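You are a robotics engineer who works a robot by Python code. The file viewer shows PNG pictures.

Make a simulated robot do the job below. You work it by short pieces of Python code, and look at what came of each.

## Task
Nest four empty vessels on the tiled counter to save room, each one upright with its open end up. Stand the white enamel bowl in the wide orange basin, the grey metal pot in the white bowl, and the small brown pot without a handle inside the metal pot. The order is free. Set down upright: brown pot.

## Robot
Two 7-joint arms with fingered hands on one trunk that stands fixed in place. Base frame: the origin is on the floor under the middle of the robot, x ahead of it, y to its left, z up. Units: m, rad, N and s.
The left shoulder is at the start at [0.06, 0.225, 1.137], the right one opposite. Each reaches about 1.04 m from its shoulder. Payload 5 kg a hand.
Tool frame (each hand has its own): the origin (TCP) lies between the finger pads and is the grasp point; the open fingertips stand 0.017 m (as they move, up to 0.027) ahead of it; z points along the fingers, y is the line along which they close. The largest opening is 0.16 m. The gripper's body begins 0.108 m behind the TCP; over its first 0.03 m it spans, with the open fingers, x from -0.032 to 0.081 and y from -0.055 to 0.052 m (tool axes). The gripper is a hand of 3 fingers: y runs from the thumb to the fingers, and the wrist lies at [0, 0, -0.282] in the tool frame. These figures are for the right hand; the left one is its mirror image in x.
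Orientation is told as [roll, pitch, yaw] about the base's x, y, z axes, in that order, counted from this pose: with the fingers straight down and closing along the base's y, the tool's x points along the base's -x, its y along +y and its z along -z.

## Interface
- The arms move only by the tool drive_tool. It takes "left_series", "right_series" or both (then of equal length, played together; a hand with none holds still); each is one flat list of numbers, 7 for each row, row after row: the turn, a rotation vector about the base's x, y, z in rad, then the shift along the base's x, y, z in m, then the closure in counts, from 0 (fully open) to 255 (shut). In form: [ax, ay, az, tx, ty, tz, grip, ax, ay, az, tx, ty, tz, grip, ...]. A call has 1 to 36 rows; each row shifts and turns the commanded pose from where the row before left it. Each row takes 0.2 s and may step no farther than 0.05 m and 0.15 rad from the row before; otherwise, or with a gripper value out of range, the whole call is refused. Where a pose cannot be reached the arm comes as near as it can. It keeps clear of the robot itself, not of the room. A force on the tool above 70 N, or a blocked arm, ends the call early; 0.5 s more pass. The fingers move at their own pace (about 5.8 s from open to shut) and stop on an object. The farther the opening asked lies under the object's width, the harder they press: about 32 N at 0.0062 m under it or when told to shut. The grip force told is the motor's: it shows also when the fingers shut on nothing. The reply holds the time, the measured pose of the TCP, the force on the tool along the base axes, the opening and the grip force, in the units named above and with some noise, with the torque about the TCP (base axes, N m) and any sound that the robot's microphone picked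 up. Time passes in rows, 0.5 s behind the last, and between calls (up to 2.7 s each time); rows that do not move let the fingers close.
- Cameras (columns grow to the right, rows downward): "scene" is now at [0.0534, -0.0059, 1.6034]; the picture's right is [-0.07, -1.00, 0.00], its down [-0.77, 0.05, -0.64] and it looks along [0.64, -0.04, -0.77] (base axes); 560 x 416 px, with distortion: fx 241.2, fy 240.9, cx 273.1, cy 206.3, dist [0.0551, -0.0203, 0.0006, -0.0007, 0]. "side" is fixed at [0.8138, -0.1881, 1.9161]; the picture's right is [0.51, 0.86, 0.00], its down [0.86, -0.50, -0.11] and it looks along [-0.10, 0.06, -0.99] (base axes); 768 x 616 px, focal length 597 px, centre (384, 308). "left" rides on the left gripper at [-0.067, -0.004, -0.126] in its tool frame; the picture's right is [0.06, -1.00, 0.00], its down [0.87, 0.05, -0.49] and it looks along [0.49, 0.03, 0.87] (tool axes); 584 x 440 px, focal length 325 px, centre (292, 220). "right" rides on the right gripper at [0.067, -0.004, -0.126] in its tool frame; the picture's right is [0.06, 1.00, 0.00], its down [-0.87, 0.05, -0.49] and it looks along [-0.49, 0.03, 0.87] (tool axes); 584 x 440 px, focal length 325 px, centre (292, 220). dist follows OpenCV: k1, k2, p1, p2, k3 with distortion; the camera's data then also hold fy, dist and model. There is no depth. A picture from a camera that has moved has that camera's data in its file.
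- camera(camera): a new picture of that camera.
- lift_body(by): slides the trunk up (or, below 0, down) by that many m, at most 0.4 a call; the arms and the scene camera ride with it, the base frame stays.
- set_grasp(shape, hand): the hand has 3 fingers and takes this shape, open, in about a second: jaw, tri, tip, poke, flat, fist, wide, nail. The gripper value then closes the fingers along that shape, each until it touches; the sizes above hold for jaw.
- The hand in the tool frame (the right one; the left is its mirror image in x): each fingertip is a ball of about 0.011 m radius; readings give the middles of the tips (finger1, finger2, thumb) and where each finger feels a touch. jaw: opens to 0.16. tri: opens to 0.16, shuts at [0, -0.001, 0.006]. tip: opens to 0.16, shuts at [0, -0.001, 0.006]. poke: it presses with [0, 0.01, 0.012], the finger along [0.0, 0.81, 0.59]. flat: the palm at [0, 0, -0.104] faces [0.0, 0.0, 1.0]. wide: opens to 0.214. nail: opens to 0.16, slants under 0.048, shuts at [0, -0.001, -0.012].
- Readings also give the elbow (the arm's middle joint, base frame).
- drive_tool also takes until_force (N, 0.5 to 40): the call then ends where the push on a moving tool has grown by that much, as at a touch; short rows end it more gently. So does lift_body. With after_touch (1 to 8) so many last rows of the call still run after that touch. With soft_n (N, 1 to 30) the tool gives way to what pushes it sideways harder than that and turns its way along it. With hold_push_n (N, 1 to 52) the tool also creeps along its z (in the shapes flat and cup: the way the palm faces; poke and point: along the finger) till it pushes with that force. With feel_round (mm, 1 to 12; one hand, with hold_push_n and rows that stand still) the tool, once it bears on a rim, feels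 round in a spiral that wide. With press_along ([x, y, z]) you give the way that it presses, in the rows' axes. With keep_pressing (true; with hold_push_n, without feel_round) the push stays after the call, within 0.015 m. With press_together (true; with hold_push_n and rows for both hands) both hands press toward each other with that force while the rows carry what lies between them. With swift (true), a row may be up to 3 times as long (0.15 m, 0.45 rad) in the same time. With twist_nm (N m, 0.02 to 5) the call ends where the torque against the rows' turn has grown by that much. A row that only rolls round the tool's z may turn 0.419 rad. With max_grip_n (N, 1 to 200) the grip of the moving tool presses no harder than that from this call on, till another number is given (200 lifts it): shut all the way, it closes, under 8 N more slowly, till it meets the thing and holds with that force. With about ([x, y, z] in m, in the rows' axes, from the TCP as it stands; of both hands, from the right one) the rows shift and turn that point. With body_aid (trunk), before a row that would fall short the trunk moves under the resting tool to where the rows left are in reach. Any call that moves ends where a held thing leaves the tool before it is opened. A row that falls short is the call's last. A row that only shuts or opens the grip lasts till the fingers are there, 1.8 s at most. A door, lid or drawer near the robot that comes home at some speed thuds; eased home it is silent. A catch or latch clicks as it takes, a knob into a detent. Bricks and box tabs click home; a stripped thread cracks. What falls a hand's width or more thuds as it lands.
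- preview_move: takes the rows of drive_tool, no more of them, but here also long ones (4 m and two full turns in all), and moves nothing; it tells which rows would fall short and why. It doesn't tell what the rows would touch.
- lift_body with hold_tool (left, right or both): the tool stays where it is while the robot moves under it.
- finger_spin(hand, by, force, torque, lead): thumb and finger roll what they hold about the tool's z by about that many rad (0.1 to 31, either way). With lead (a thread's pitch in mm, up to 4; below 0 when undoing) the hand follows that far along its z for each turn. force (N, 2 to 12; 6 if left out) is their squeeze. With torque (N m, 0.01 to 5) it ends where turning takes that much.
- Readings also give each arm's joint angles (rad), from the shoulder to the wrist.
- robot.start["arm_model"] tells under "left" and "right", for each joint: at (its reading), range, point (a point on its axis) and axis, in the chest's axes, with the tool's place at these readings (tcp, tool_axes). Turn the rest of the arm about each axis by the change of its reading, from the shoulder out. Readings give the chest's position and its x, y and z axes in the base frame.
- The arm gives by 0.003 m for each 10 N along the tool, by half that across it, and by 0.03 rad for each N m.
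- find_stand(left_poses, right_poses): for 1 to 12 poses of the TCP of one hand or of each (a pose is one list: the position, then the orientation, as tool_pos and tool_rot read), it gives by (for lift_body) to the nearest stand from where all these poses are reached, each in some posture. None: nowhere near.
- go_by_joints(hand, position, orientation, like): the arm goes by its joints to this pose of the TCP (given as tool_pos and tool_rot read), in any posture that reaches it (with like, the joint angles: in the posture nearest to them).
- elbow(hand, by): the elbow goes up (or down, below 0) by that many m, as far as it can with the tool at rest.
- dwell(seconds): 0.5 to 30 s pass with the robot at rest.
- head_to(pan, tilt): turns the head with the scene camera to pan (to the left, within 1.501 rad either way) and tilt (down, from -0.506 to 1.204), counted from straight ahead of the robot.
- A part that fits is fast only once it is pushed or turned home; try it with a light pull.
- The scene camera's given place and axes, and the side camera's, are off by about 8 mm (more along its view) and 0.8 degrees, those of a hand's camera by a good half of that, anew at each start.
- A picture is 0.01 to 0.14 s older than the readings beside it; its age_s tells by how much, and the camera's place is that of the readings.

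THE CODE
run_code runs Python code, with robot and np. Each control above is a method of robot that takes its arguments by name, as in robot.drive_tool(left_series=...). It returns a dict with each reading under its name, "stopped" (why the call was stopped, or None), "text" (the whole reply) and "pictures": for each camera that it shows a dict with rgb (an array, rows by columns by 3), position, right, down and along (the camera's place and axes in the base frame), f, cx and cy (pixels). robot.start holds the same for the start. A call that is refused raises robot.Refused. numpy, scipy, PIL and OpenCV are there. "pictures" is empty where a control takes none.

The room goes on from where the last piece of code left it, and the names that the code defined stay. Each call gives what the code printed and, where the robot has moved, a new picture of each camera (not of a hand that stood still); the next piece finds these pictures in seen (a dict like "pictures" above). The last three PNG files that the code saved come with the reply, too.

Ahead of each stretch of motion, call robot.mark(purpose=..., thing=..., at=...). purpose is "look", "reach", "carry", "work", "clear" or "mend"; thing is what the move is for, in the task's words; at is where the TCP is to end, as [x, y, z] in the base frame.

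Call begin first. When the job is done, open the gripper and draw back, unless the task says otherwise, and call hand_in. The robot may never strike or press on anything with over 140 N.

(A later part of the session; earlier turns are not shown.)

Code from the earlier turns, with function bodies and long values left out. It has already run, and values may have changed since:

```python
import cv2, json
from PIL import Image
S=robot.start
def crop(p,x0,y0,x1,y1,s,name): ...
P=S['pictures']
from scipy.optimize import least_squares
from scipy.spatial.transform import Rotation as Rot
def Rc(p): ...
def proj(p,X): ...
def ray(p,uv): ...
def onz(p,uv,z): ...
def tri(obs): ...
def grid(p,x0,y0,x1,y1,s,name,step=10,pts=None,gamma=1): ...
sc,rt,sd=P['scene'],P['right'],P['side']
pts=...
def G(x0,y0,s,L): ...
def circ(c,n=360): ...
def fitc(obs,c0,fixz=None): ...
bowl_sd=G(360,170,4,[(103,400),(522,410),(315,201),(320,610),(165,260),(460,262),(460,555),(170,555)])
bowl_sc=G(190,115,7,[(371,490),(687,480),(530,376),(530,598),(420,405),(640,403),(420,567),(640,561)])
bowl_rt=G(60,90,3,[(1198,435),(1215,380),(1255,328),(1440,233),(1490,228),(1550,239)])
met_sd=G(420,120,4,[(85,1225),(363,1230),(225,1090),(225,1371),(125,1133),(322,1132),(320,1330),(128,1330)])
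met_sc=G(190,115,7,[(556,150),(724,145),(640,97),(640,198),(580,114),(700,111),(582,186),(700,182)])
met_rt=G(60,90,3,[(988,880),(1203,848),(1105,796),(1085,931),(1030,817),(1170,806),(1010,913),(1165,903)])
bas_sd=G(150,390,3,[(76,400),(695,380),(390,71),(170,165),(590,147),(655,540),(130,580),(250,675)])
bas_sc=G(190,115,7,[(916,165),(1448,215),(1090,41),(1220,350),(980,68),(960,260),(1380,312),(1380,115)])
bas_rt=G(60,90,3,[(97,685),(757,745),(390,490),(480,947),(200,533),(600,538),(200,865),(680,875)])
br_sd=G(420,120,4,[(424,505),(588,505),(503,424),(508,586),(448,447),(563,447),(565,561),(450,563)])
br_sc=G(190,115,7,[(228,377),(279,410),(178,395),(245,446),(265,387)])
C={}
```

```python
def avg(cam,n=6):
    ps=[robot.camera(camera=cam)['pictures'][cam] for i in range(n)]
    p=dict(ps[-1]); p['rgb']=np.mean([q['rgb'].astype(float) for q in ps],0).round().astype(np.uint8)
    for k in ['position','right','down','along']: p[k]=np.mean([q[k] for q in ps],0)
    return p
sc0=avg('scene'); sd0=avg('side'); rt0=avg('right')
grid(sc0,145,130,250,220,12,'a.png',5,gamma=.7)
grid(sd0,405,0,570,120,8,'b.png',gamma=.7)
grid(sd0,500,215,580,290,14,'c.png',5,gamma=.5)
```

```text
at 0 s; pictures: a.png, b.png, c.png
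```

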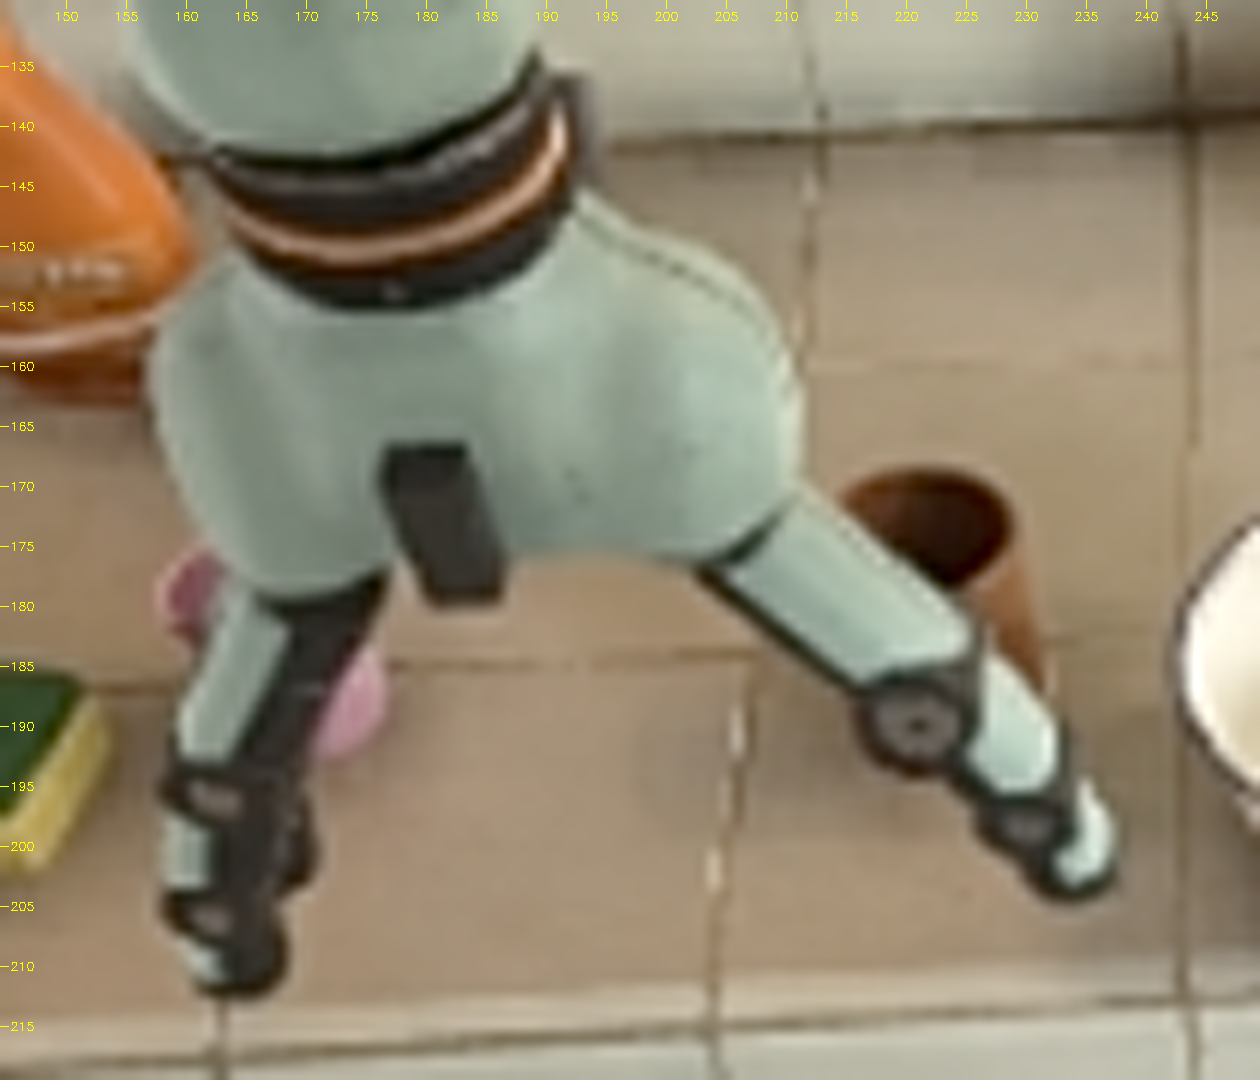

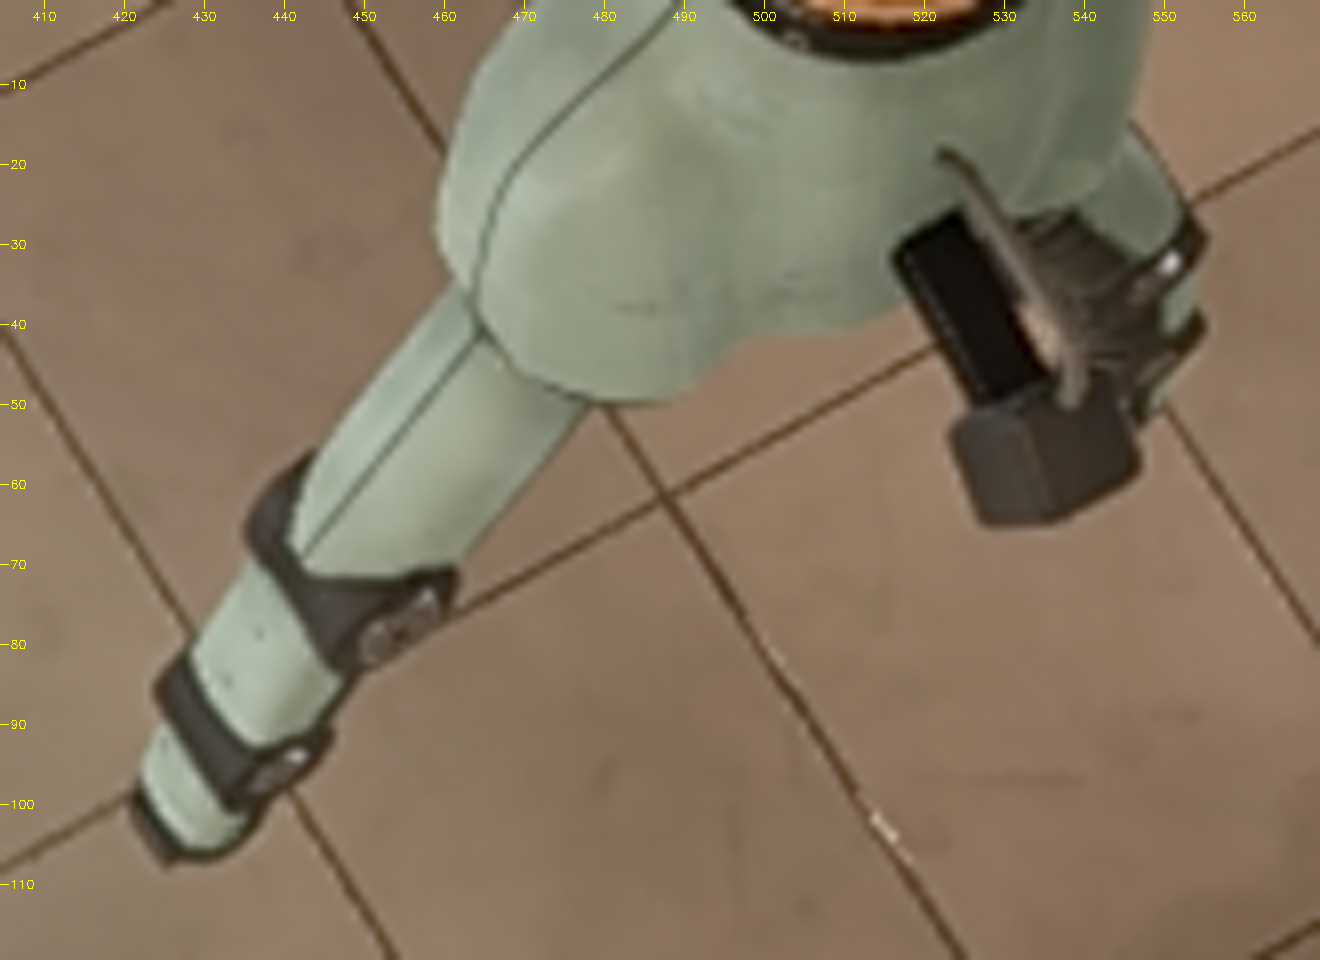

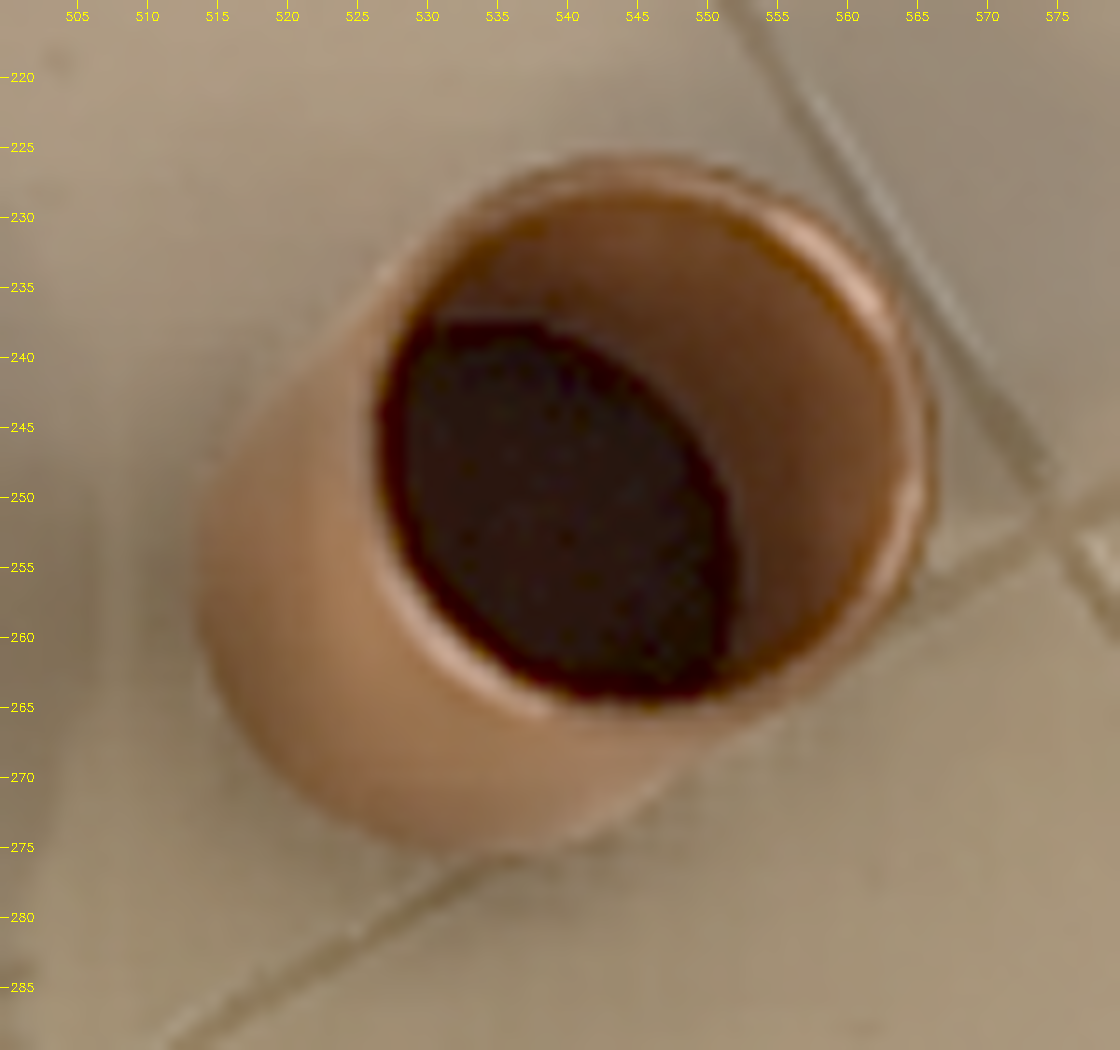

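```python
R0=np.diag([-1,1,-1.])
def Rof(rpy): return Rot.from_euler('xyz',rpy).as_matrix()@R0
def rpyof(R): return Rot.from_matrix(R@R0.T).as_euler('xyz')
def pose(r,h): return np.array(r[h+'_tool_pos']),Rof(r[h+'_tool_rot'])
def ontoolx(p,uv,T,x):
    o=(p['position']-T[0])@T[1]; d=ray(p,uv)@T[1]; t=(x-o[0])/d[:,0]; return o+d*t[:,None]
TL=pose(S,'left')
print(ontoolx(sc0,G(145,130,12,[(918,724),(1026,825)]),TL,0.0145).round(4))
print(ontoolx(sc0,G(145,130,12,[(1068,853)]),TL,0.0).round(4))
print(ontoolx(sc0,G(145,130,12,[(213,797),(208,918)]),TL,0.028).round(4))
print(ontoolx(sd0,G(405,0,8,[(402,630),(278,772)]),TL,-0.0145).round(4))
print(ontoolx(sd0,G(405,0,8,[(200,795)]),TL,0).round(4))
print('brown out',fitc([(sd0,G(500,215,14,[(938,440),(640,152),(850,235),(900,585),(450,225)]))],C['br'],0.966))
print('brown in',fitc([(sd0,G(500,215,14,[(898,440),(640,190),(375,420),(640,710),(830,265),(835,630),(455,620),(450,260)]))],C['br'],0.966))
print('brown bot',fitc([(sd0,G(500,215,14,[(190,580),(225,730),(330,825),(470,858),(600,830),(215,460)]))],C['br'],0.887))
print('brown in bot',fitc([(sd0,G(500,215,14,[(440,318),(520,318),(600,348),(680,420),(730,510),(740,590),(730,660)]))],C['br'],0.892))
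AM=S['arm_model']
def fk(h,q,chest=np.array([0,-.001,1.137])):
    m=AM[h]; R=np.eye(3); t=np.zeros(3); pts=[]
    for i in range(7):
        p=np.array(m['point'][i]); pts.append(R@p+t+chest)
        Ri=Rot.from_rotvec(np.array(m['axis'][i])*(q[i]-m['at'][i])).as_matrix()
        t=t+R@(p-Ri@p); R=R@Ri
    return R@np.array(m['tcp'])+t+chest, R@np.array(m['tool_axes']).T, np.array(pts)
def ik(h,p,R,q0):
    lo,hi=np.array(AM[h]['range']).T
    def f(q):
        a,B,_=fk(h,q); return np.r_[(a-p)*100,Rot.from_matrix(B@R.T).as_rotvec()*30,(q-q0)*.05]
    s=least_squares(f,np.clip(q0,lo+1e-3,hi-1e-3),bounds=(lo,hi)); return s.x,np.linalg.norm(s.fun[:3])/100
d2r=np.pi/180
def ori(head,tilt,spin):
    # fingers lean forward by tilt toward heading; spin = yaw of the hand relative to heading
    return (Rot.from_euler('z',head*d2r)*Rot.from_euler('y',-tilt*d2r)*Rot.from_euler('z',spin*d2r)).as_matrix()@R0
q=np.array(S['right_joint angles'])
for n,p,R in [('bowl',[.635,-.005,.94],ori(-14,15,-90)),('bowl up',[.66,-.1,1.06],ori(-14,15,-90)),('basin up',[.83,-.41,1.06],ori(-14,15,-90)),('basin',[.83,-.41,.945],ori(-14,15,-90)),('met',[.95,-.107,.97],ori(8,62,-180)),('hand',[.72,0,.97],ori(8,62,-180)),('inb',[.91,-.43,.98],ori(-14,62,-180))]:
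    q,e=ik('right',np.array(p),R,q); print(n,q.round(2),round(e,4),fk('right',q)[2][3].round(2))
q=np.array(S['left_joint angles'])
for n,p,R in [('pre',[.766,.178,1.03],ori(0,0,0)),('br',[.766,.178,.955],ori(0,0,0)),('up',[.72,.03,1.1],ori(0,0,0)),('in',[.72,.03,.96],ori(0,0,0))]:
    q,e=ik('left',np.array(p),R,q); print(n,q.round(2),round(e,4),fk('left',q)[2][3].round(2))
```

```text
[[ 0.0145 -0.0696 -0.0527]
 [ 0.0145 -0.0878 -0.0188]]
[[ 0.     -0.0932  0.0077]]
[[ 0.028   0.0723 -0.0552]
 [ 0.028   0.0864 -0.0174]]
[[-0.0145 -0.0726 -0.0545]
 [-0.0145 -0.0936 -0.0251]]
[[ 0.     -0.098   0.0049]]
brown out (array([0.76593098, 0.14440931, 0.966     , 0.03339866]), np.float64(0.04221450580028687))
brown in (array([0.76656574, 0.14258812, 0.966     , 0.03058571]), np.float64(0.24618885159881632))
brown bot (array([0.76680608, 0.14109736, 0.887     , 0.03446721]), np.float64(0.180652051292479))
brown in bot (array([0.76640713, 0.14170204, 0.892     , 0.03321565]), np.float64(0.10072985694422043))
bowl [-0.95  0.97 -0.74  1.68  0.01  0.7   0.35] 0.0 [ 0.28 -0.04  1.42]
bowl up [-0.91  0.75 -0.84  1.6  -0.15  0.96  0.15] 0.0 [ 0.26 -0.12  1.47]
basin up [-0.06  1.02 -0.72  0.59 -0.16  1.51 -0.52] 0.0 [ 0.42 -0.29  1.31]
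basin [-0.06  1.07 -0.67  0.82 -0.03  1.17 -0.43] 0.0 [ 0.43 -0.29  1.29]
met [-0.07  1.06  0.06  1.29  0.61 -0.38  0.8 ] 0.0 [ 0.43 -0.25  1.3 ]
hand [-0.26  0.86  0.15  2.06  0.82 -1.07  1.21] 0.0 [ 0.38 -0.22  1.39]
inb [ 0.21  0.87 -0.03  1.41  0.53 -0.42  0.99] 0.0 [ 0.39 -0.37  1.33]
pre [-0.17  1.   -0.06  0.77 -0.82  1.7   1.24] 0.0 [0.42 0.23 1.33]
br [-0.12  1.04 -0.03  0.9  -0.77  1.49  1.36] 0.0 [0.42 0.24 1.31]
up [-0.4   0.99 -0.06  0.76 -0.86  1.85  1.39] 0.0 [0.39 0.16 1.36]
in [-0.32  1.04 -0.01  1.03 -0.76  1.42  1.63] 0.0 [0.41 0.17 1.33]
at 0 s; pictures: none, as the robot has not moved
```

```python
from scipy.interpolate import PchipInterpolator
last=S
def cnt(w): return float(np.clip(255*(1-w/0.16),0,255))
def dense(h,wps):
    p0,Ra=pose(last,h); Ps=[p0]+[np.array(w[0],float) for w in wps]; Rs=[Ra]+[w[1] for w in wps]
    V=[Rot.from_matrix(R@Ra.T).as_rotvec() for R in Rs]
    s=np.r_[0,np.cumsum([max(np.linalg.norm(Ps[i+1]-Ps[i]),.3*Rot.from_matrix(Rs[i+1]@Rs[i].T).magnitude(),1e-4) for i in range(len(wps))])]
    return s,PchipInterpolator(s,np.array(Ps)),PchipInterpolator(s,np.array(V)),Ra
def path(h,wps,n,ramp=.25):
    s,fp,fv,Ra=dense(h,wps)
    t=(np.arange(n)+.5)/n; v=np.minimum(1,np.minimum(t,1-t)/ramp); v=np.sin(v*np.pi/2); u=np.r_[0,np.cumsum(v)]/v.sum()*s[-1]
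    return fp(u),[Rot.from_rotvec(x).as_matrix()@Ra for x in fv(u)]
def rows(h,wps,n,g,ramp=.25):
    Pp,Rr=path(h,wps,n,ramp); g=np.broadcast_to(g,n); out=[]
    for i in range(n): out.append(np.r_[Rot.from_matrix(Rr[i+1]@Rr[i].T).as_rotvec(),Pp[i+1]-Pp[i],g[i]])
    out=np.array(out); a,b=np.linalg.norm(out[:,:3],axis=1).max(),np.linalg.norm(out[:,3:6],axis=1).max()
    assert a<.149 and b<.0495,(a,b)
    return out
def still(n,g): return np.tile([0,0,0,0,0,0,g],(n,1)).astype(float)
def args(L,R):
    k={}
    if L is not None: k['left_series']=[float(x) for x in np.ravel(L)]
    if R is not None: k['right_series']=[float(x) for x in np.ravel(R)]
    return k
def drive(L=None,R=None,**kw):
    global last
    last=robot.drive_tool(**args(L,R),**kw); print(last['text']); return last
def prev(L=None,R=None): print(robot.preview_move(**args(L,R))['text'])
Rb=ori(0,14,-90); pb=np.array([.634,-.025,.940]); pre_b=pb-Rb[:,2]*.07
Rl=ori(0,0,0); pre_l=np.array([.766,.176,1.02])
Rr_=rows('right',[(pre_b+[-.008,-.03,.05],ori(0,12,-78)),(pre_b,Rb)],21,cnt(.042))
Ll=np.r_[rows('left',[(pre_l+[-.06,0,.035],Rl),(pre_l,Rl)],15,cnt(.03)),still(6,cnt(.03))]
prev(Ll,Rr_)
```

```text
every row is in reach
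left fingertips at the last pose, as now bent (base frame): [[0.781, 0.267, 1.015], [0.751, 0.267, 1.015], [0.766, 0.084, 1.016]]
right fingertips at the last pose, as now bent (base frame): [[0.706, -0.01, 1.023], [0.706, -0.04, 1.023], [0.529, -0.025, 0.981]]
at 0 s; pictures: scene, side
```

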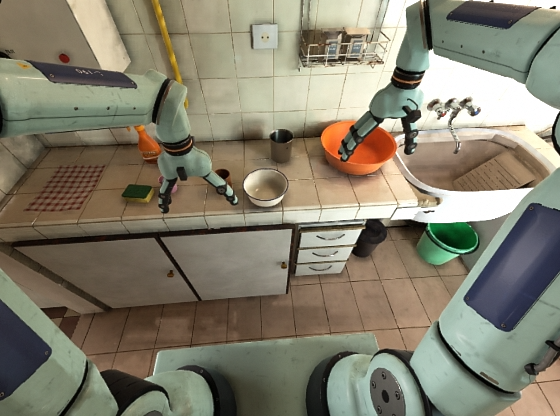

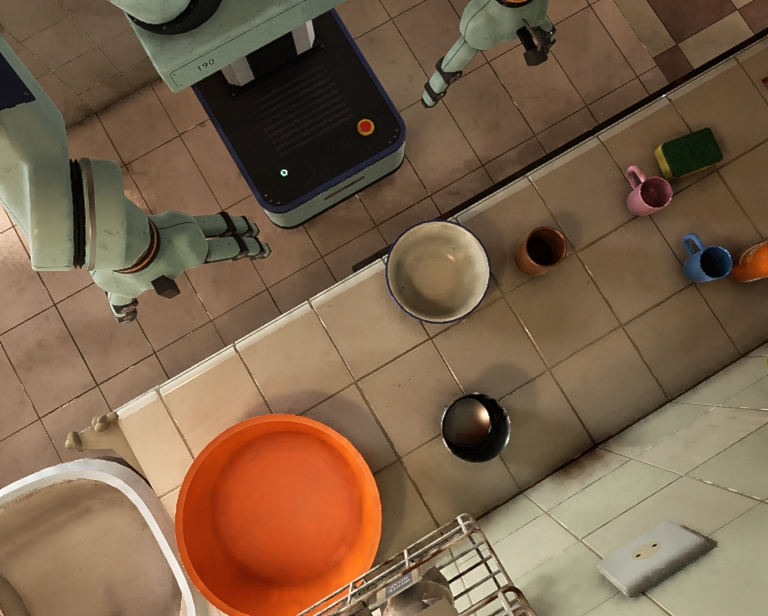

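```python
robot.mark(purpose='reach',thing='white enamel bowl',at=[float(x) for x in pb])
r=drive(Ll,Rr_)
```

```text
t: 4.7
left_tool_pos: [0.767, 0.1763, 1.0199]
left_tool_rot: [-0.001, 0.001, 0.0]
left_ft_force: [-0.6, -0.1, 0.1]
left_wrist_torque: [0.02, -0.01, 0.01]
left_opening: 0.031
left_grasp_force: 0.0
left_shape: jaw
left_fingertips: [[-0.015, 0.0247, 0.0061], [0.0147, 0.0247, 0.0057], [0.0003, -0.0276, 0.0052]]
left_joint angles: [-0.178, 1.009, -0.091, 0.794, -0.778, 1.669, 1.25]
left_elbow: [0.4136, 0.2299, 1.3292]
right_tool_pos: [0.6174, -0.0241, 1.0092]
right_tool_rot: [0.245, 0.001, -1.57]
right_ft_force: [0.2, 0.6, 0.5]
right_wrist_torque: [-0.01, 0.01, -0.01]
right_opening: 0.0419
right_grasp_force: 0.0
right_shape: jaw
right_fingertips: [[0.0156, 0.0307, 0.0059], [-0.0143, 0.0318, 0.0065], [0.0014, -0.0337, 0.0049]]
right_joint angles: [-0.469, 0.644, -0.023, 1.742, -0.834, 0.897, 0.611]
right_elbow: [0.3037, -0.2132, 1.4573]
left joints allow a turn about the tool's z of: [4.363, -1.92]
right joints allow a turn about the tool's z of: [3.84, -3.84]
trunk travel left (down, up): [-0.525, 0.065]
chest position: [-0.0004, -0.0009, 1.137]
chest axes: [[1.0, 0.0, -0.0002], [0.0, 1.0, -0.0001], [0.0002, 0.0001, 1.0]]
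head pan, tilt: [-0.07, 0.876]
at 5 s; pictures: scene, right, left, side
```

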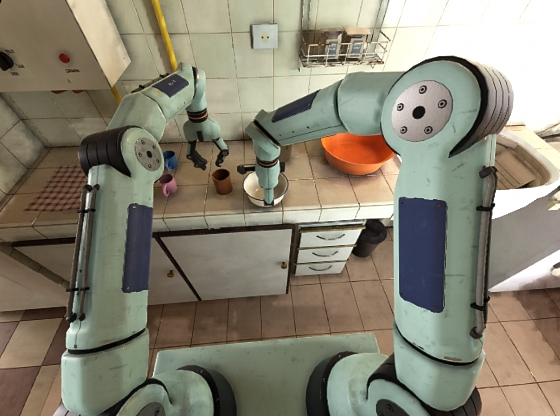

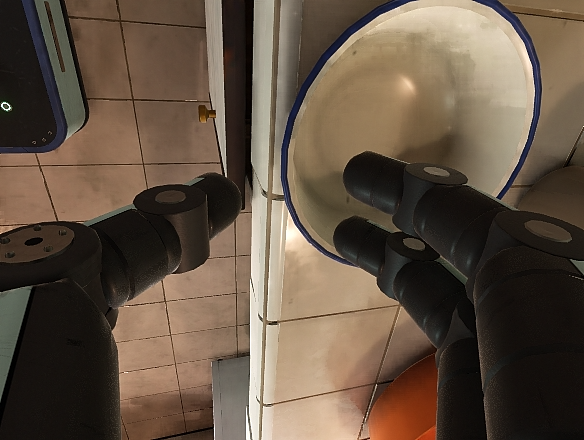

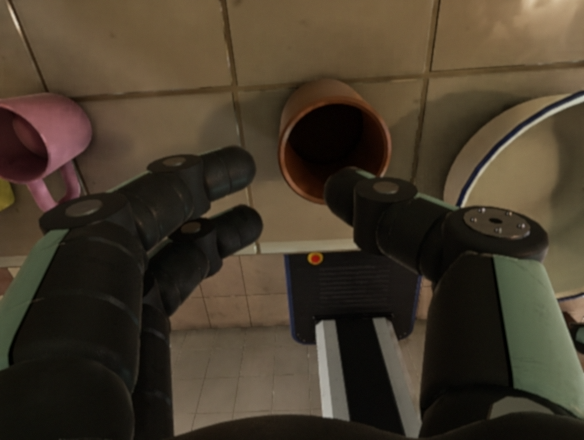

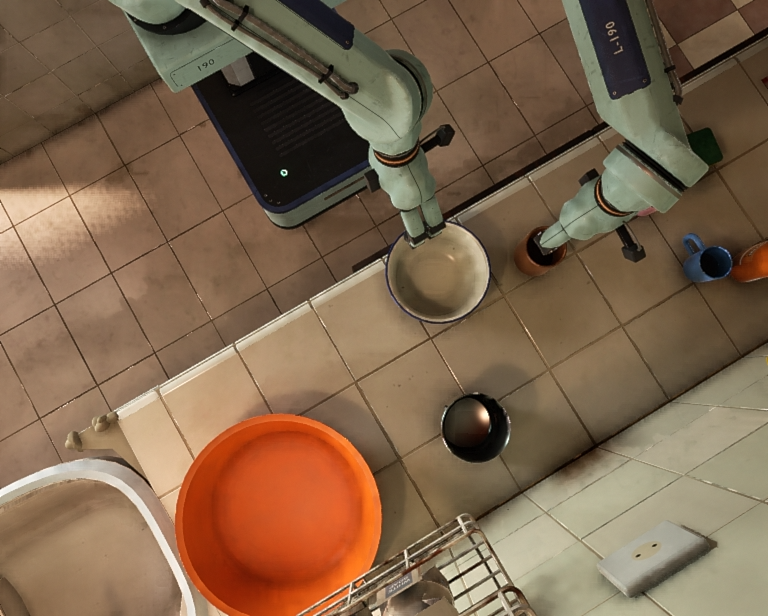

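```python
S1=last
sc1=avg('scene'); rt1=avg('right',4); lf1=avg('left',4)
grid(rt1,0,0,584,330,3,'a.png',20,gamma=.7,pts=proj(rt1,circ(C['bowl'],90)))
grid(lf1,30,40,584,330,3,'b.png',20,gamma=.55,pts=np.r_[proj(lf1,circ(C['bowl'],90)),proj(lf1,circ([.766,.1444,.966,.0334],60))])
grid(sc1,175,110,300,215,11,'c.png',5,gamma=.7)
```

```text
at 5 s; pictures: a.png, b.png, c.png
```

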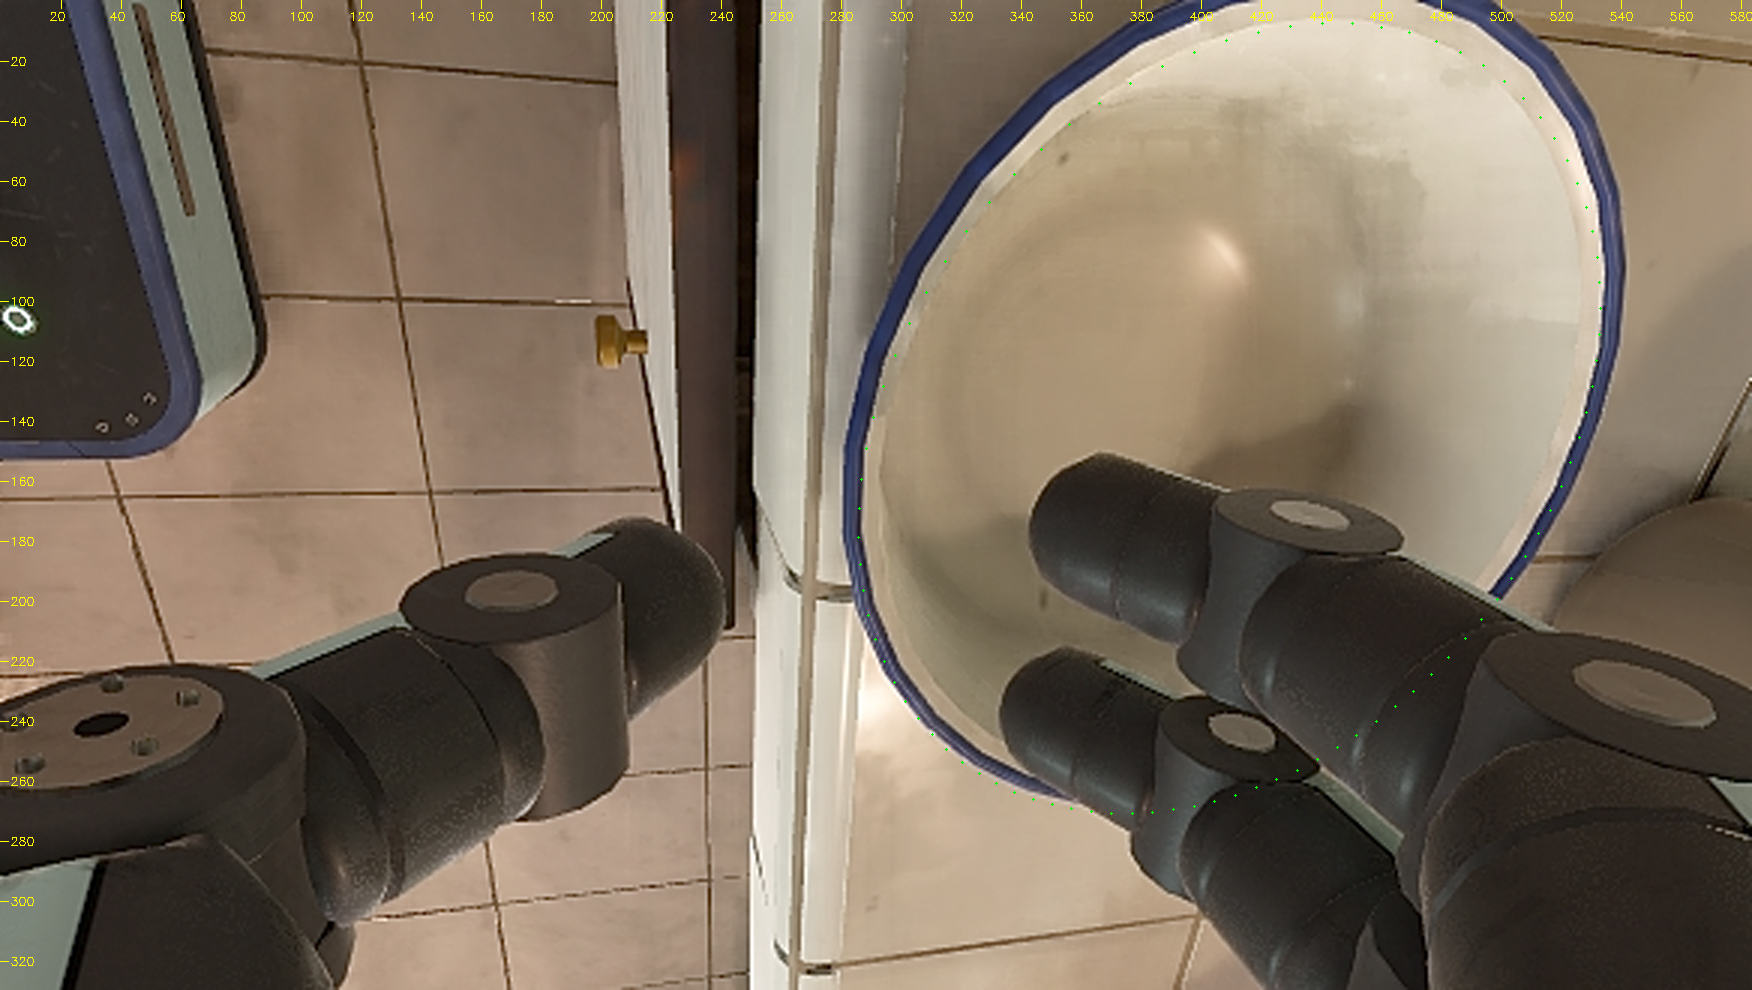

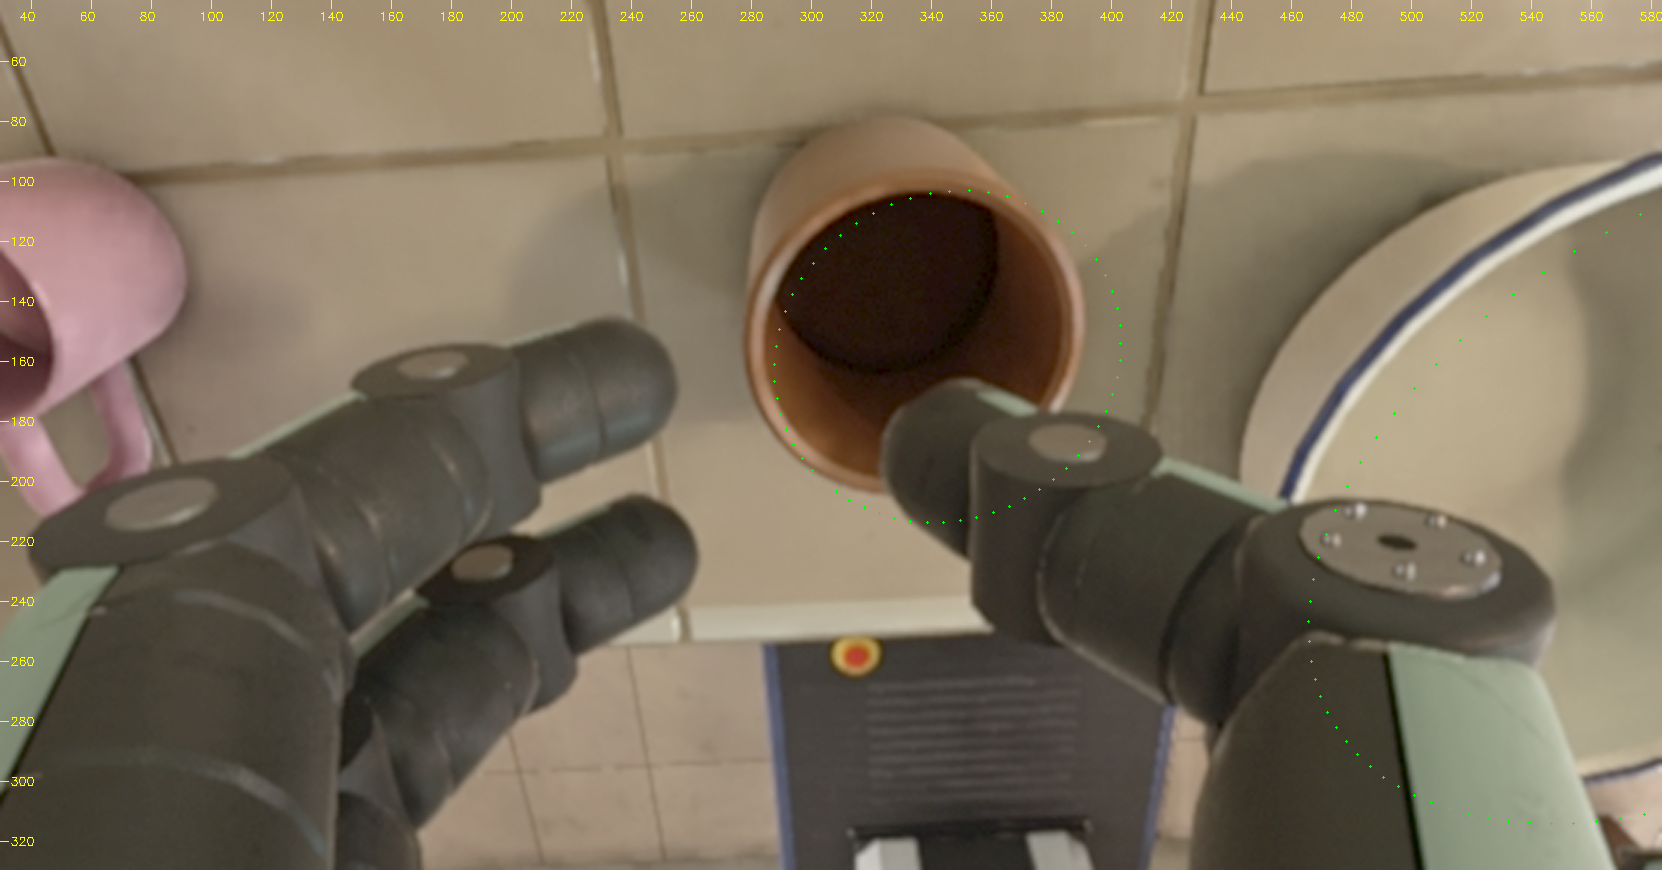

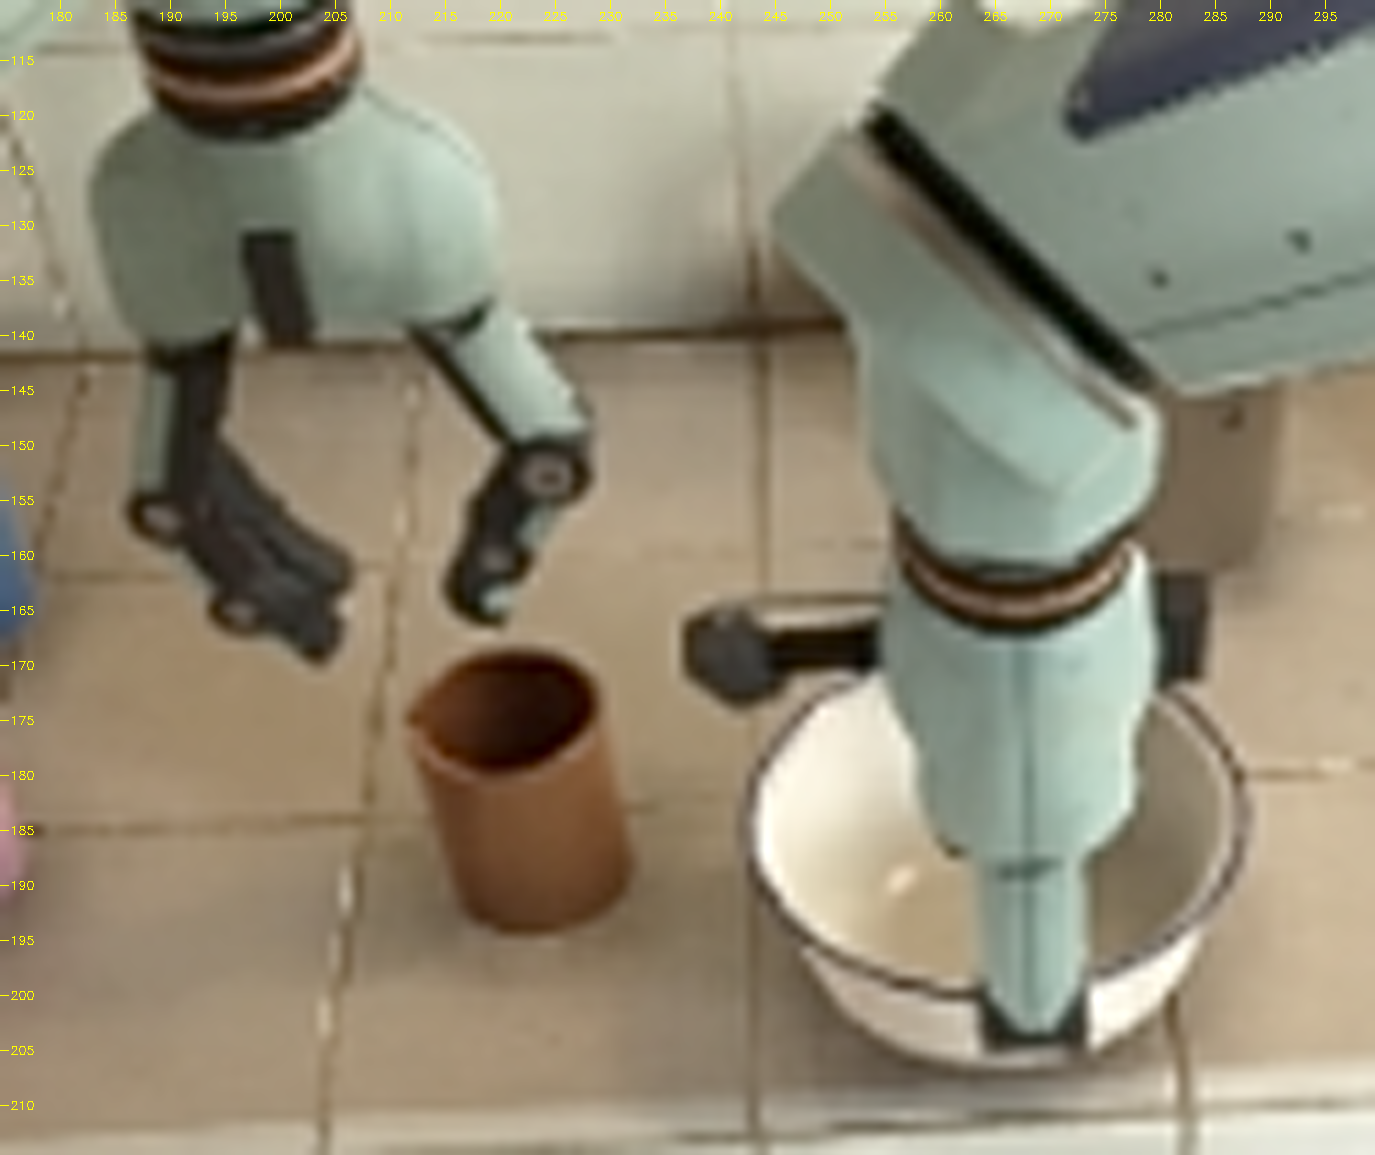

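```python
def tag(p,name,r=None):
    p=dict(p); p['name']=name
    if r is not None: p['r']=r
    return p
names=['scene','side','left','right']
CAL={n:np.zeros(6) for n in names}
def fix(p,cal=None):
    c=(cal or CAL)[p['name']]; R=Rc(p); q=dict(p); q['position']=p['position']+c[:3]@R
    R2=Rot.from_rotvec(c[3:]).as_matrix()@R; q['right'],q['down'],q['along']=R2; return q
vsc,vsd,vr0,vr1,vl1,vl0=tag(sc0,'scene'),tag(sd0,'side'),tag(rt0,'right'),tag(rt1,'right'),tag(lf1,'left'),tag(P['left'],'left')
def tips(r,h): T=pose(r,h); return T[0]+np.array(r[h+'_fingertips'])@T[1].T
def tips_cam(p,h,ft):
    # tips placed through the picture's own nominal mount
    sx=1 if h=='right' else -1
    M=Rc(P[h])@pose(S,h)[1]; o=(P[h]['position']-pose(S,h)[0])@pose(S,h)[1]
    Rt=Rc(p).T@M; return p['position']+(np.array(ft)-np.array([sx*.067,-.004,-.126]))@Rt.T
def cres(p,uv,c):
    X=onz(p,uv,c[2]); d=X[:,:2]-c[:2]; n=np.linalg.norm(d,axis=1)
    Y=X.copy(); Y[:,:2]=c[:2]+d/n[:,None]*c[3]
    T=Y.copy(); T[:,:2]+=1e-4*np.c_[-d[:,1],d[:,0]]/n[:,None]
    a=proj(p,Y); t=proj(p,T)-a; t/=np.linalg.norm(t,axis=1)[:,None]
    e=np.array(uv)-a; return e[:,0]*t[:,1]-e[:,1]*t[:,0]
tR=tips_cam(rt1,'right',[[.015,.0312,.006],[-.015,.0312,.006],[0,-.0335,.005]]); tL=tips_cam(lf1,'left',[[-.015,.025,.006],[.015,.025,.006],[0,-.0276,.005]])
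balls=[(vr1,tR[0],.0105,G(0,0,3,[(1100,453),(1060,470),(1037,500),(1029,535),(1040,572),(1070,600)])),
(vr1,tR[1],.0105,G(0,0,3,[(1065,647),(1030,660),(1007,685),(1000,715),(1012,750),(1040,773)])),
(vr1,tR[2],.012,G(0,0,3,[(640,518),(680,530),(710,562),(724,605),(718,645),(700,672)])),
(vl1,tL[0],.0105,G(30,40,3,[(610,317),(648,330),(670,355),(678,390),(668,425),(640,450)])),
(vl1,tL[1],.0105,G(30,40,3,[(636,494),(670,505),(692,530),(697,560),(688,592),(660,618)])),
(vl1,tL[2],.012,G(30,40,3,[(965,378),(925,388),(895,412),(880,455),(888,497),(915,527)]))]
circs={'bowl':[(vsd,bowl_sd),(vsc,bowl_sc),(vr0,bowl_rt),(vr1,G(0,0,3,[(852,500),(872,360),(915,265),(975,180),(1060,90),(1150,28),(1485,12),(1550,75),(1598,160),(1615,260),(1603,390),(1555,505),(1500,590),(1040,787),(965,748),(900,685),(862,605)])),(vl1,G(30,40,3,[(1288,495),(1303,450),(1345,385),(1400,318),(1470,260),(1550,207),(1650,160),(1590,778),(1650,767)]))],
'met':[(vsd,met_sd),(vsc,met_sc),(vr0,met_rt)],'bas':[(vsd,bas_sd),(vsc,bas_sc),(vr0,bas_rt)],
'br':[(vsd,G(500,215,14,[(938,440),(640,152),(850,235),(900,585),(450,225),(345,440),(640,735)])),(vsc,G(175,110,11,[(408,720),(603,705),(520,648),(490,778),(450,670),(580,662)])),(vl1,G(30,40,3,[(743,340),(762,268),(820,203),(920,172),(1010,192),(1065,250),(1086,320),(1072,390),(870,493),(805,462),(760,405)]))]}
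corners={'L3r1':[(vr0,(344,244.5)),(vsd,G(130,200,4,[(903,727)])[0]),(vsc,G(190,115,7,[(866,446)])[0])],
'L4r1':[(vr0,(437.5,250)),(vsd,G(130,200,4,[(1204,552)])[0])],
'L3r2':[(vr0,(331.8,314.5)),(vsd,G(130,200,4,[(1080,1035)])[0])],
'L5r1':[(vsd,G(420,120,4,[(338,702)])[0]),(vl1,G(30,40,3,[(1193,104)])[0])],
'L6r1':[(vsd,G(420,120,4,[(622,528)])[0]),(vl1,G(30,40,3,[(615,146)])[0]),(vsc,G(175,110,11,[(367,820)])[0])],
'L6r2':[(vsd,G(420,120,4,[(806,820)])[0]),(vsc,G(175,110,11,[(402,566)])[0])],
'L5r2':[(vsd,G(420,120,4,[(518,997)])[0]),(vsc,G(175,110,11,[(756,551)])[0])]}
anch=[(vsc,tips(S,'left')[2],G(145,130,12,[(1068,853)])[0]),(vsc,tips(S,'right')[0],G(190,115,7,[(1080,300)])[0]),(vsc,tips(S,'right')[2],G(230,0,5,[(895,750)])[0])]
cn=list(circs); kn=list(corners)
def unpack(x): return {n:x[6*i:6*i+6] for i,n in enumerate(names)},{n:x[24+4*i:28+4*i] for i,n in enumerate(cn)},x[40],x[41:43],x[43:].reshape(-1,2)
def res(x,verbose=False):
    cal,cc,zc,dr,kk=unpack(x); r=[]
    for n in names:
        s=1 if n in('scene','side') else .55
        r+=list(cal[n]/(np.array([.005,.005,.009,.009,.009,.009])*s))
    for p,X,rad,uv in balls:
        q=fix(p,cal); d=ray(q,uv); v=X-q['position']; e=np.linalg.norm(np.cross(d,v),axis=1)-rad-dr[int(rad>.011)]; r+=list(e/.0006)
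        if verbose: print('ball',(e*1000).round(1))
    r+=list(dr/.0007)
    for n in cn:
        for p,uv in circs[n]:
            e=cres(fix(p,cal),uv,cc[n]); r+=list(e/(1.5 if p['name'] in('left','right') else .6))
            if verbose: print(n,p['name'],e.round(1))
    for n,k in zip(kn,kk):
        for p,uv in corners[n]:
            e=proj(fix(p,cal),[*k,zc])[0]-uv; r+=list(e/(1. if p['name'] in('left','right') else .5))
            if verbose: print(n,p['name'],e.round(1))
    for p,X,uv in anch: r+=list((proj(fix(p,cal),X)[0]-uv)/.7)
    return np.array(r)
x0=np.r_[np.zeros(24),np.concatenate([C[n] for n in cn]),.885,0,0,np.concatenate([onz(*corners[n][0],.885)[0,:2] for n in kn])]
s=least_squares(res,x0,x_scale=.005); res(s.x,True)
CAL,C,ZC,dr,kk=unpack(s.x); sg=np.sqrt(np.diag(np.linalg.inv(s.jac.T@s.jac)))
for n in names: print(n,CAL[n].round(4))
for n in cn: print(n,C[n].round(4),unpack(sg)[1][n].round(4))
print(ZC,sg[40],dr,dict(zip(kn,kk.round(4).tolist())))
TR=pose(S1,'right'); TL1=pose(S1,'left')
print('thumb R',ontoolx(fix(vr1),G(0,0,3,[(512,590),(101,723)]),TR,.0145).round(4))
print('f1 R',ontoolx(fix(vr1),G(0,0,3,[(1310,515),(1645,692)]),TR,.0275).round(4))
print('thumb L',ontoolx(fix(tag(sc1,'scene')),G(175,110,11,[(497,558),(548,473)]),TL1,.0145).round(4))
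print('f L',ontoolx(fix(tag(sc1,'scene')),G(175,110,11,[(233,613),(160,516)]),TL1,.0275).round(4))
print([((tri([(fix(tag(sc1,'scene')),a),(fix(vl1),b)])[0]-TL1[0])@TL1[1]).round(4) for a,b in zip(G(175,110,11,[(497,558),(548,473)]),G(30,40,3,[(1067,442),(1397,541)]))])
```

```text
ball [ 0.4  0.2 -0.  -0.  -0.1  0. ]
ball [-0.  -0.1  0.1  0.2 -0.1 -0.4]
ball [ 0.  -0.1 -0.5 -0.3  0.2  0.6]
ball [-0.1 -0.  -0.  -0.1  0.   0. ]
ball [ 0.2  0.  -0.  -0.3 -0.1  0.3]
ball [ 0.5  0.1  0.  -0.3 -0.2 -0.1]
bowl side [-0.6 -0.  -0.1  0.6 -0.2  0.  -0.1 -0.2]
bowl scene [-0.3 -0.   0.3 -0.3 -0.3 -0.1 -0.1  0.1]
bowl right [ 0.5 -0.7 -0.4  0.9  0.5  0.5]
bowl right [ 0.3 -1.  -0.2  0.9  0.4  0.2 -0.6  0.8 -0.1 -0.1 -1.3 -0.3  0.1  0.8
  1.3 -0.1 -0.8]
bowl left [ 0.7 -0.7 -0.2 -0.7  0.2  0.4  0.5  1.1  0.1]
met side [-0.2 -0.3 -0.  -0.1  0.4 -0.3  0.5 -0. ]
met scene [ 0.3  0.  -0.1 -0.1  0.3 -0.3 -0.2  0.1]
met right [-0.3  0.1 -0.1 -0.8 -0.6  0.1 -0.2  0.2]
bas side [ 0.  -0.3  0.3  0.1  0.2 -0.1 -0.9  1.3]
bas scene [-0.  -0.3 -0.3 -0.4 -0.7 -0.7  0.4 -0.2]
bas right [-0.5  0.1  0.1 -0.9 -0.3 -0.6 -1.4  2.5]
br side [-0.2 -0.  -0.4  0.   0.5 -0.2 -0.4]
br scene [ 0.1  0.   0.2  0.1  0.6 -0.1]
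br left [-0.9 -0.5  0.1  1.2  0.3  0.4 -0.6 -0.8  0.1  0.6  0.5]
L3r1 right [-0.4  0. ]
L3r1 side [ 0.1 -0.1]
L3r1 scene [ 0.1 -0.1]
L4r1 right [0.4 0.2]
L4r1 side [-0.1  0. ]
L3r2 right [-0.7  0. ]
L3r2 side [ 0.1 -0.1]
L5r1 side [-0.2 -0.3]
L5r1 left [-0.2 -0.6]
L6r1 side [0.2 0.1]
L6r1 left [0.3 0.2]
L6r1 scene [-0.1  0.2]
L6r2 side [-0.   0.1]
L6r2 scene [-0.1  0.2]
L5r2 side [ 0.1 -0.1]
L5r2 scene [ 0.3 -0.2]
scene [ 0.0002 -0.0017  0.0027 -0.0001  0.0014 -0.0092]
side [ 0.0012 -0.0032  0.001   0.0012 -0.0025  0.0001]
left [ 0.0007  0.0049 -0.0059  0.002  -0.0035  0.0001]
right [-0.0003  0.0002  0.0067 -0.0004 -0.0066  0.0043]
bowl [ 0.7119 -0.0221  0.9553  0.0849] [0.0004 0.0005 0.001  0.0003]
met [ 0.9504 -0.1037  0.9985  0.0523] [0.0012 0.0009 0.0018 0.0003]
bas [ 0.9171 -0.4319  0.9759  0.1569] [0.0021 0.0014 0.0022 0.0007]
br [0.766  0.1483 0.9631 0.0342] [0.0006 0.0005 0.0015 0.0003]
0.8822135649567363 0.0016898768813677814 [-5.69657045e-05  2.58620320e-04] {'L3r1': [0.7974, -0.2311], 'L4r1': [0.7983, -0.0813], 'L3r2': [0.9475, -0.2313], 'L5r1': [0.799, 0.0677], 'L6r1': [0.7975, 0.2167], 'L6r2': [0.9467, 0.2162], 'L5r2': [0.9479, 0.0676]}
thumb R [[ 0.0145 -0.04   -0.024 ]
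 [ 0.0145 -0.0641 -0.0527]]
f1 R [[ 0.0275  0.0459 -0.0205]
 [ 0.0275  0.0581 -0.056 ]]
thumb L [[ 0.0145 -0.0399 -0.0216]
 [ 0.0145 -0.0618 -0.0543]]
f L [[ 0.0275  0.0445 -0.0151]
 [ 0.0275  0.0566 -0.0549]]
[array([-0.0046, -0.0392, -0.0074]), array([-0.0061, -0.0633, -0.0422])]
at 5 s; pictures: none, as the robot has not moved
```

```python
def prof(obs,c,zs):
    out=[]
    for z in zs: out.append([np.linalg.norm(onz(fix(p),uv,z)[:,:2]-c[:2],axis=1).min() for p,uv in obs])
    return np.c_[zs,out].round(4)
print(prof([(vl1,G(30,40,3,[(1241,480),(1247,420),(1270,360),(1310,298),(1370,242),(1440,202),(1520,174),(1590,163)])),(vsc,G(175,110,11,[(802,952),(830,1000),(880,1040),(940,1062),(1010,1068),(1100,1050),(1160,1005),(1200,940)])),(vr0,G(60,90,3,[(1178,385),(1187,335),(1220,290),(1260,258),(1182,420)]))],C['bowl'],np.arange(.885,.957,.005)))
print(prof([(vr0,G(60,90,3,[(951,700),(965,670),(1000,648),(1045,639),(1085,648),(965,770),(980,835),(1112,680),(1140,730),(1170,785)])),(vsc,G(190,115,7,[(566,200),(567,250),(568,300),(590,325),(635,338),(680,325),(700,300),(708,250),(714,200)]))],C['met'],np.arange(.885,1.0,.01)))
print(prof([(vr0,G(60,90,3,[(300,485),(370,456),(450,447),(530,462),(600,498),(660,560),(690,605)])),(vsc,G(190,115,7,[(942,255),(965,315),(1030,375),(1100,407),(1190,420),(1280,398),(1340,355),(1358,335)]))],C['bas'],np.arange(.885,.98,.01)))
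print('basin inner rim',fitc([(fix(vsd),G(150,390,3,[(97,385),(390,92),(190,176),(575,163),(670,380),(150,560)]))],C['bas'],.976))
print('basin floor',fitc([(fix(vsd),G(150,390,3,[(187,360),(400,122),(635,340),(410,580),(250,195),(570,190)]))],C['bas'],.888))
grid(sd0,432,385,520,470,12,'a.png',5,gamma=.5)
grid(rt0,365,290,475,410,9,'b.png',10,gamma=.55)
```

```text
[[0.885  0.0613 0.0591 0.0576]
 [0.89   0.0642 0.0632 0.0612]
 [0.895  0.0671 0.0674 0.0647]
 [0.9    0.0689 0.0706 0.0682]
 [0.905  0.0702 0.0726 0.07  ]
 [0.91   0.0713 0.0736 0.0714]
 [0.915  0.0726 0.0748 0.0731]
 [0.92   0.0741 0.0762 0.0749]
 [0.925  0.0758 0.0779 0.077 ]
 [0.93   0.0776 0.0799 0.0792]
 [0.935  0.0796 0.082  0.0816]
 [0.94   0.0818 0.0844 0.0841]
 [0.945  0.084  0.0868 0.0867]
 [0.95   0.0864 0.0893 0.0895]
 [0.955  0.0889 0.092  0.0924]]
[[0.885  0.0417 0.0424]
 [0.895  0.0475 0.0455]
 [0.905  0.0481 0.0504]
 [0.915  0.051  0.0461]
 [0.925  0.0482 0.0453]
 [0.935  0.0487 0.0483]
 [0.945  0.0505 0.05  ]
 [0.955  0.0543 0.0458]
 [0.965  0.0505 0.0457]
 [0.975  0.0502 0.0496]
 [0.985  0.0539 0.0569]
 [0.995  0.0609 0.0663]]
[[0.885  0.1163 0.1112]
 [0.895  0.1208 0.1214]
 [0.905  0.125  0.1279]
 [0.915  0.1296 0.1315]
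 [0.925  0.1335 0.1347]
 [0.935  0.1371 0.1389]
 [0.945  0.1412 0.1432]
 [0.955  0.1457 0.1486]
 [0.965  0.1506 0.1551]
 [0.975  0.1559 0.1624]]
basin inner rim (array([ 0.9162938 , -0.43191839,  0.976     ,  0.14507274]), np.float64(0.23479755996957008))
basin floor (array([ 0.91760298, -0.43353812,  0.888     ,  0.12399466]), np.float64(0.31658417259843114))
at 5 s; pictures: a.png, b.png
```

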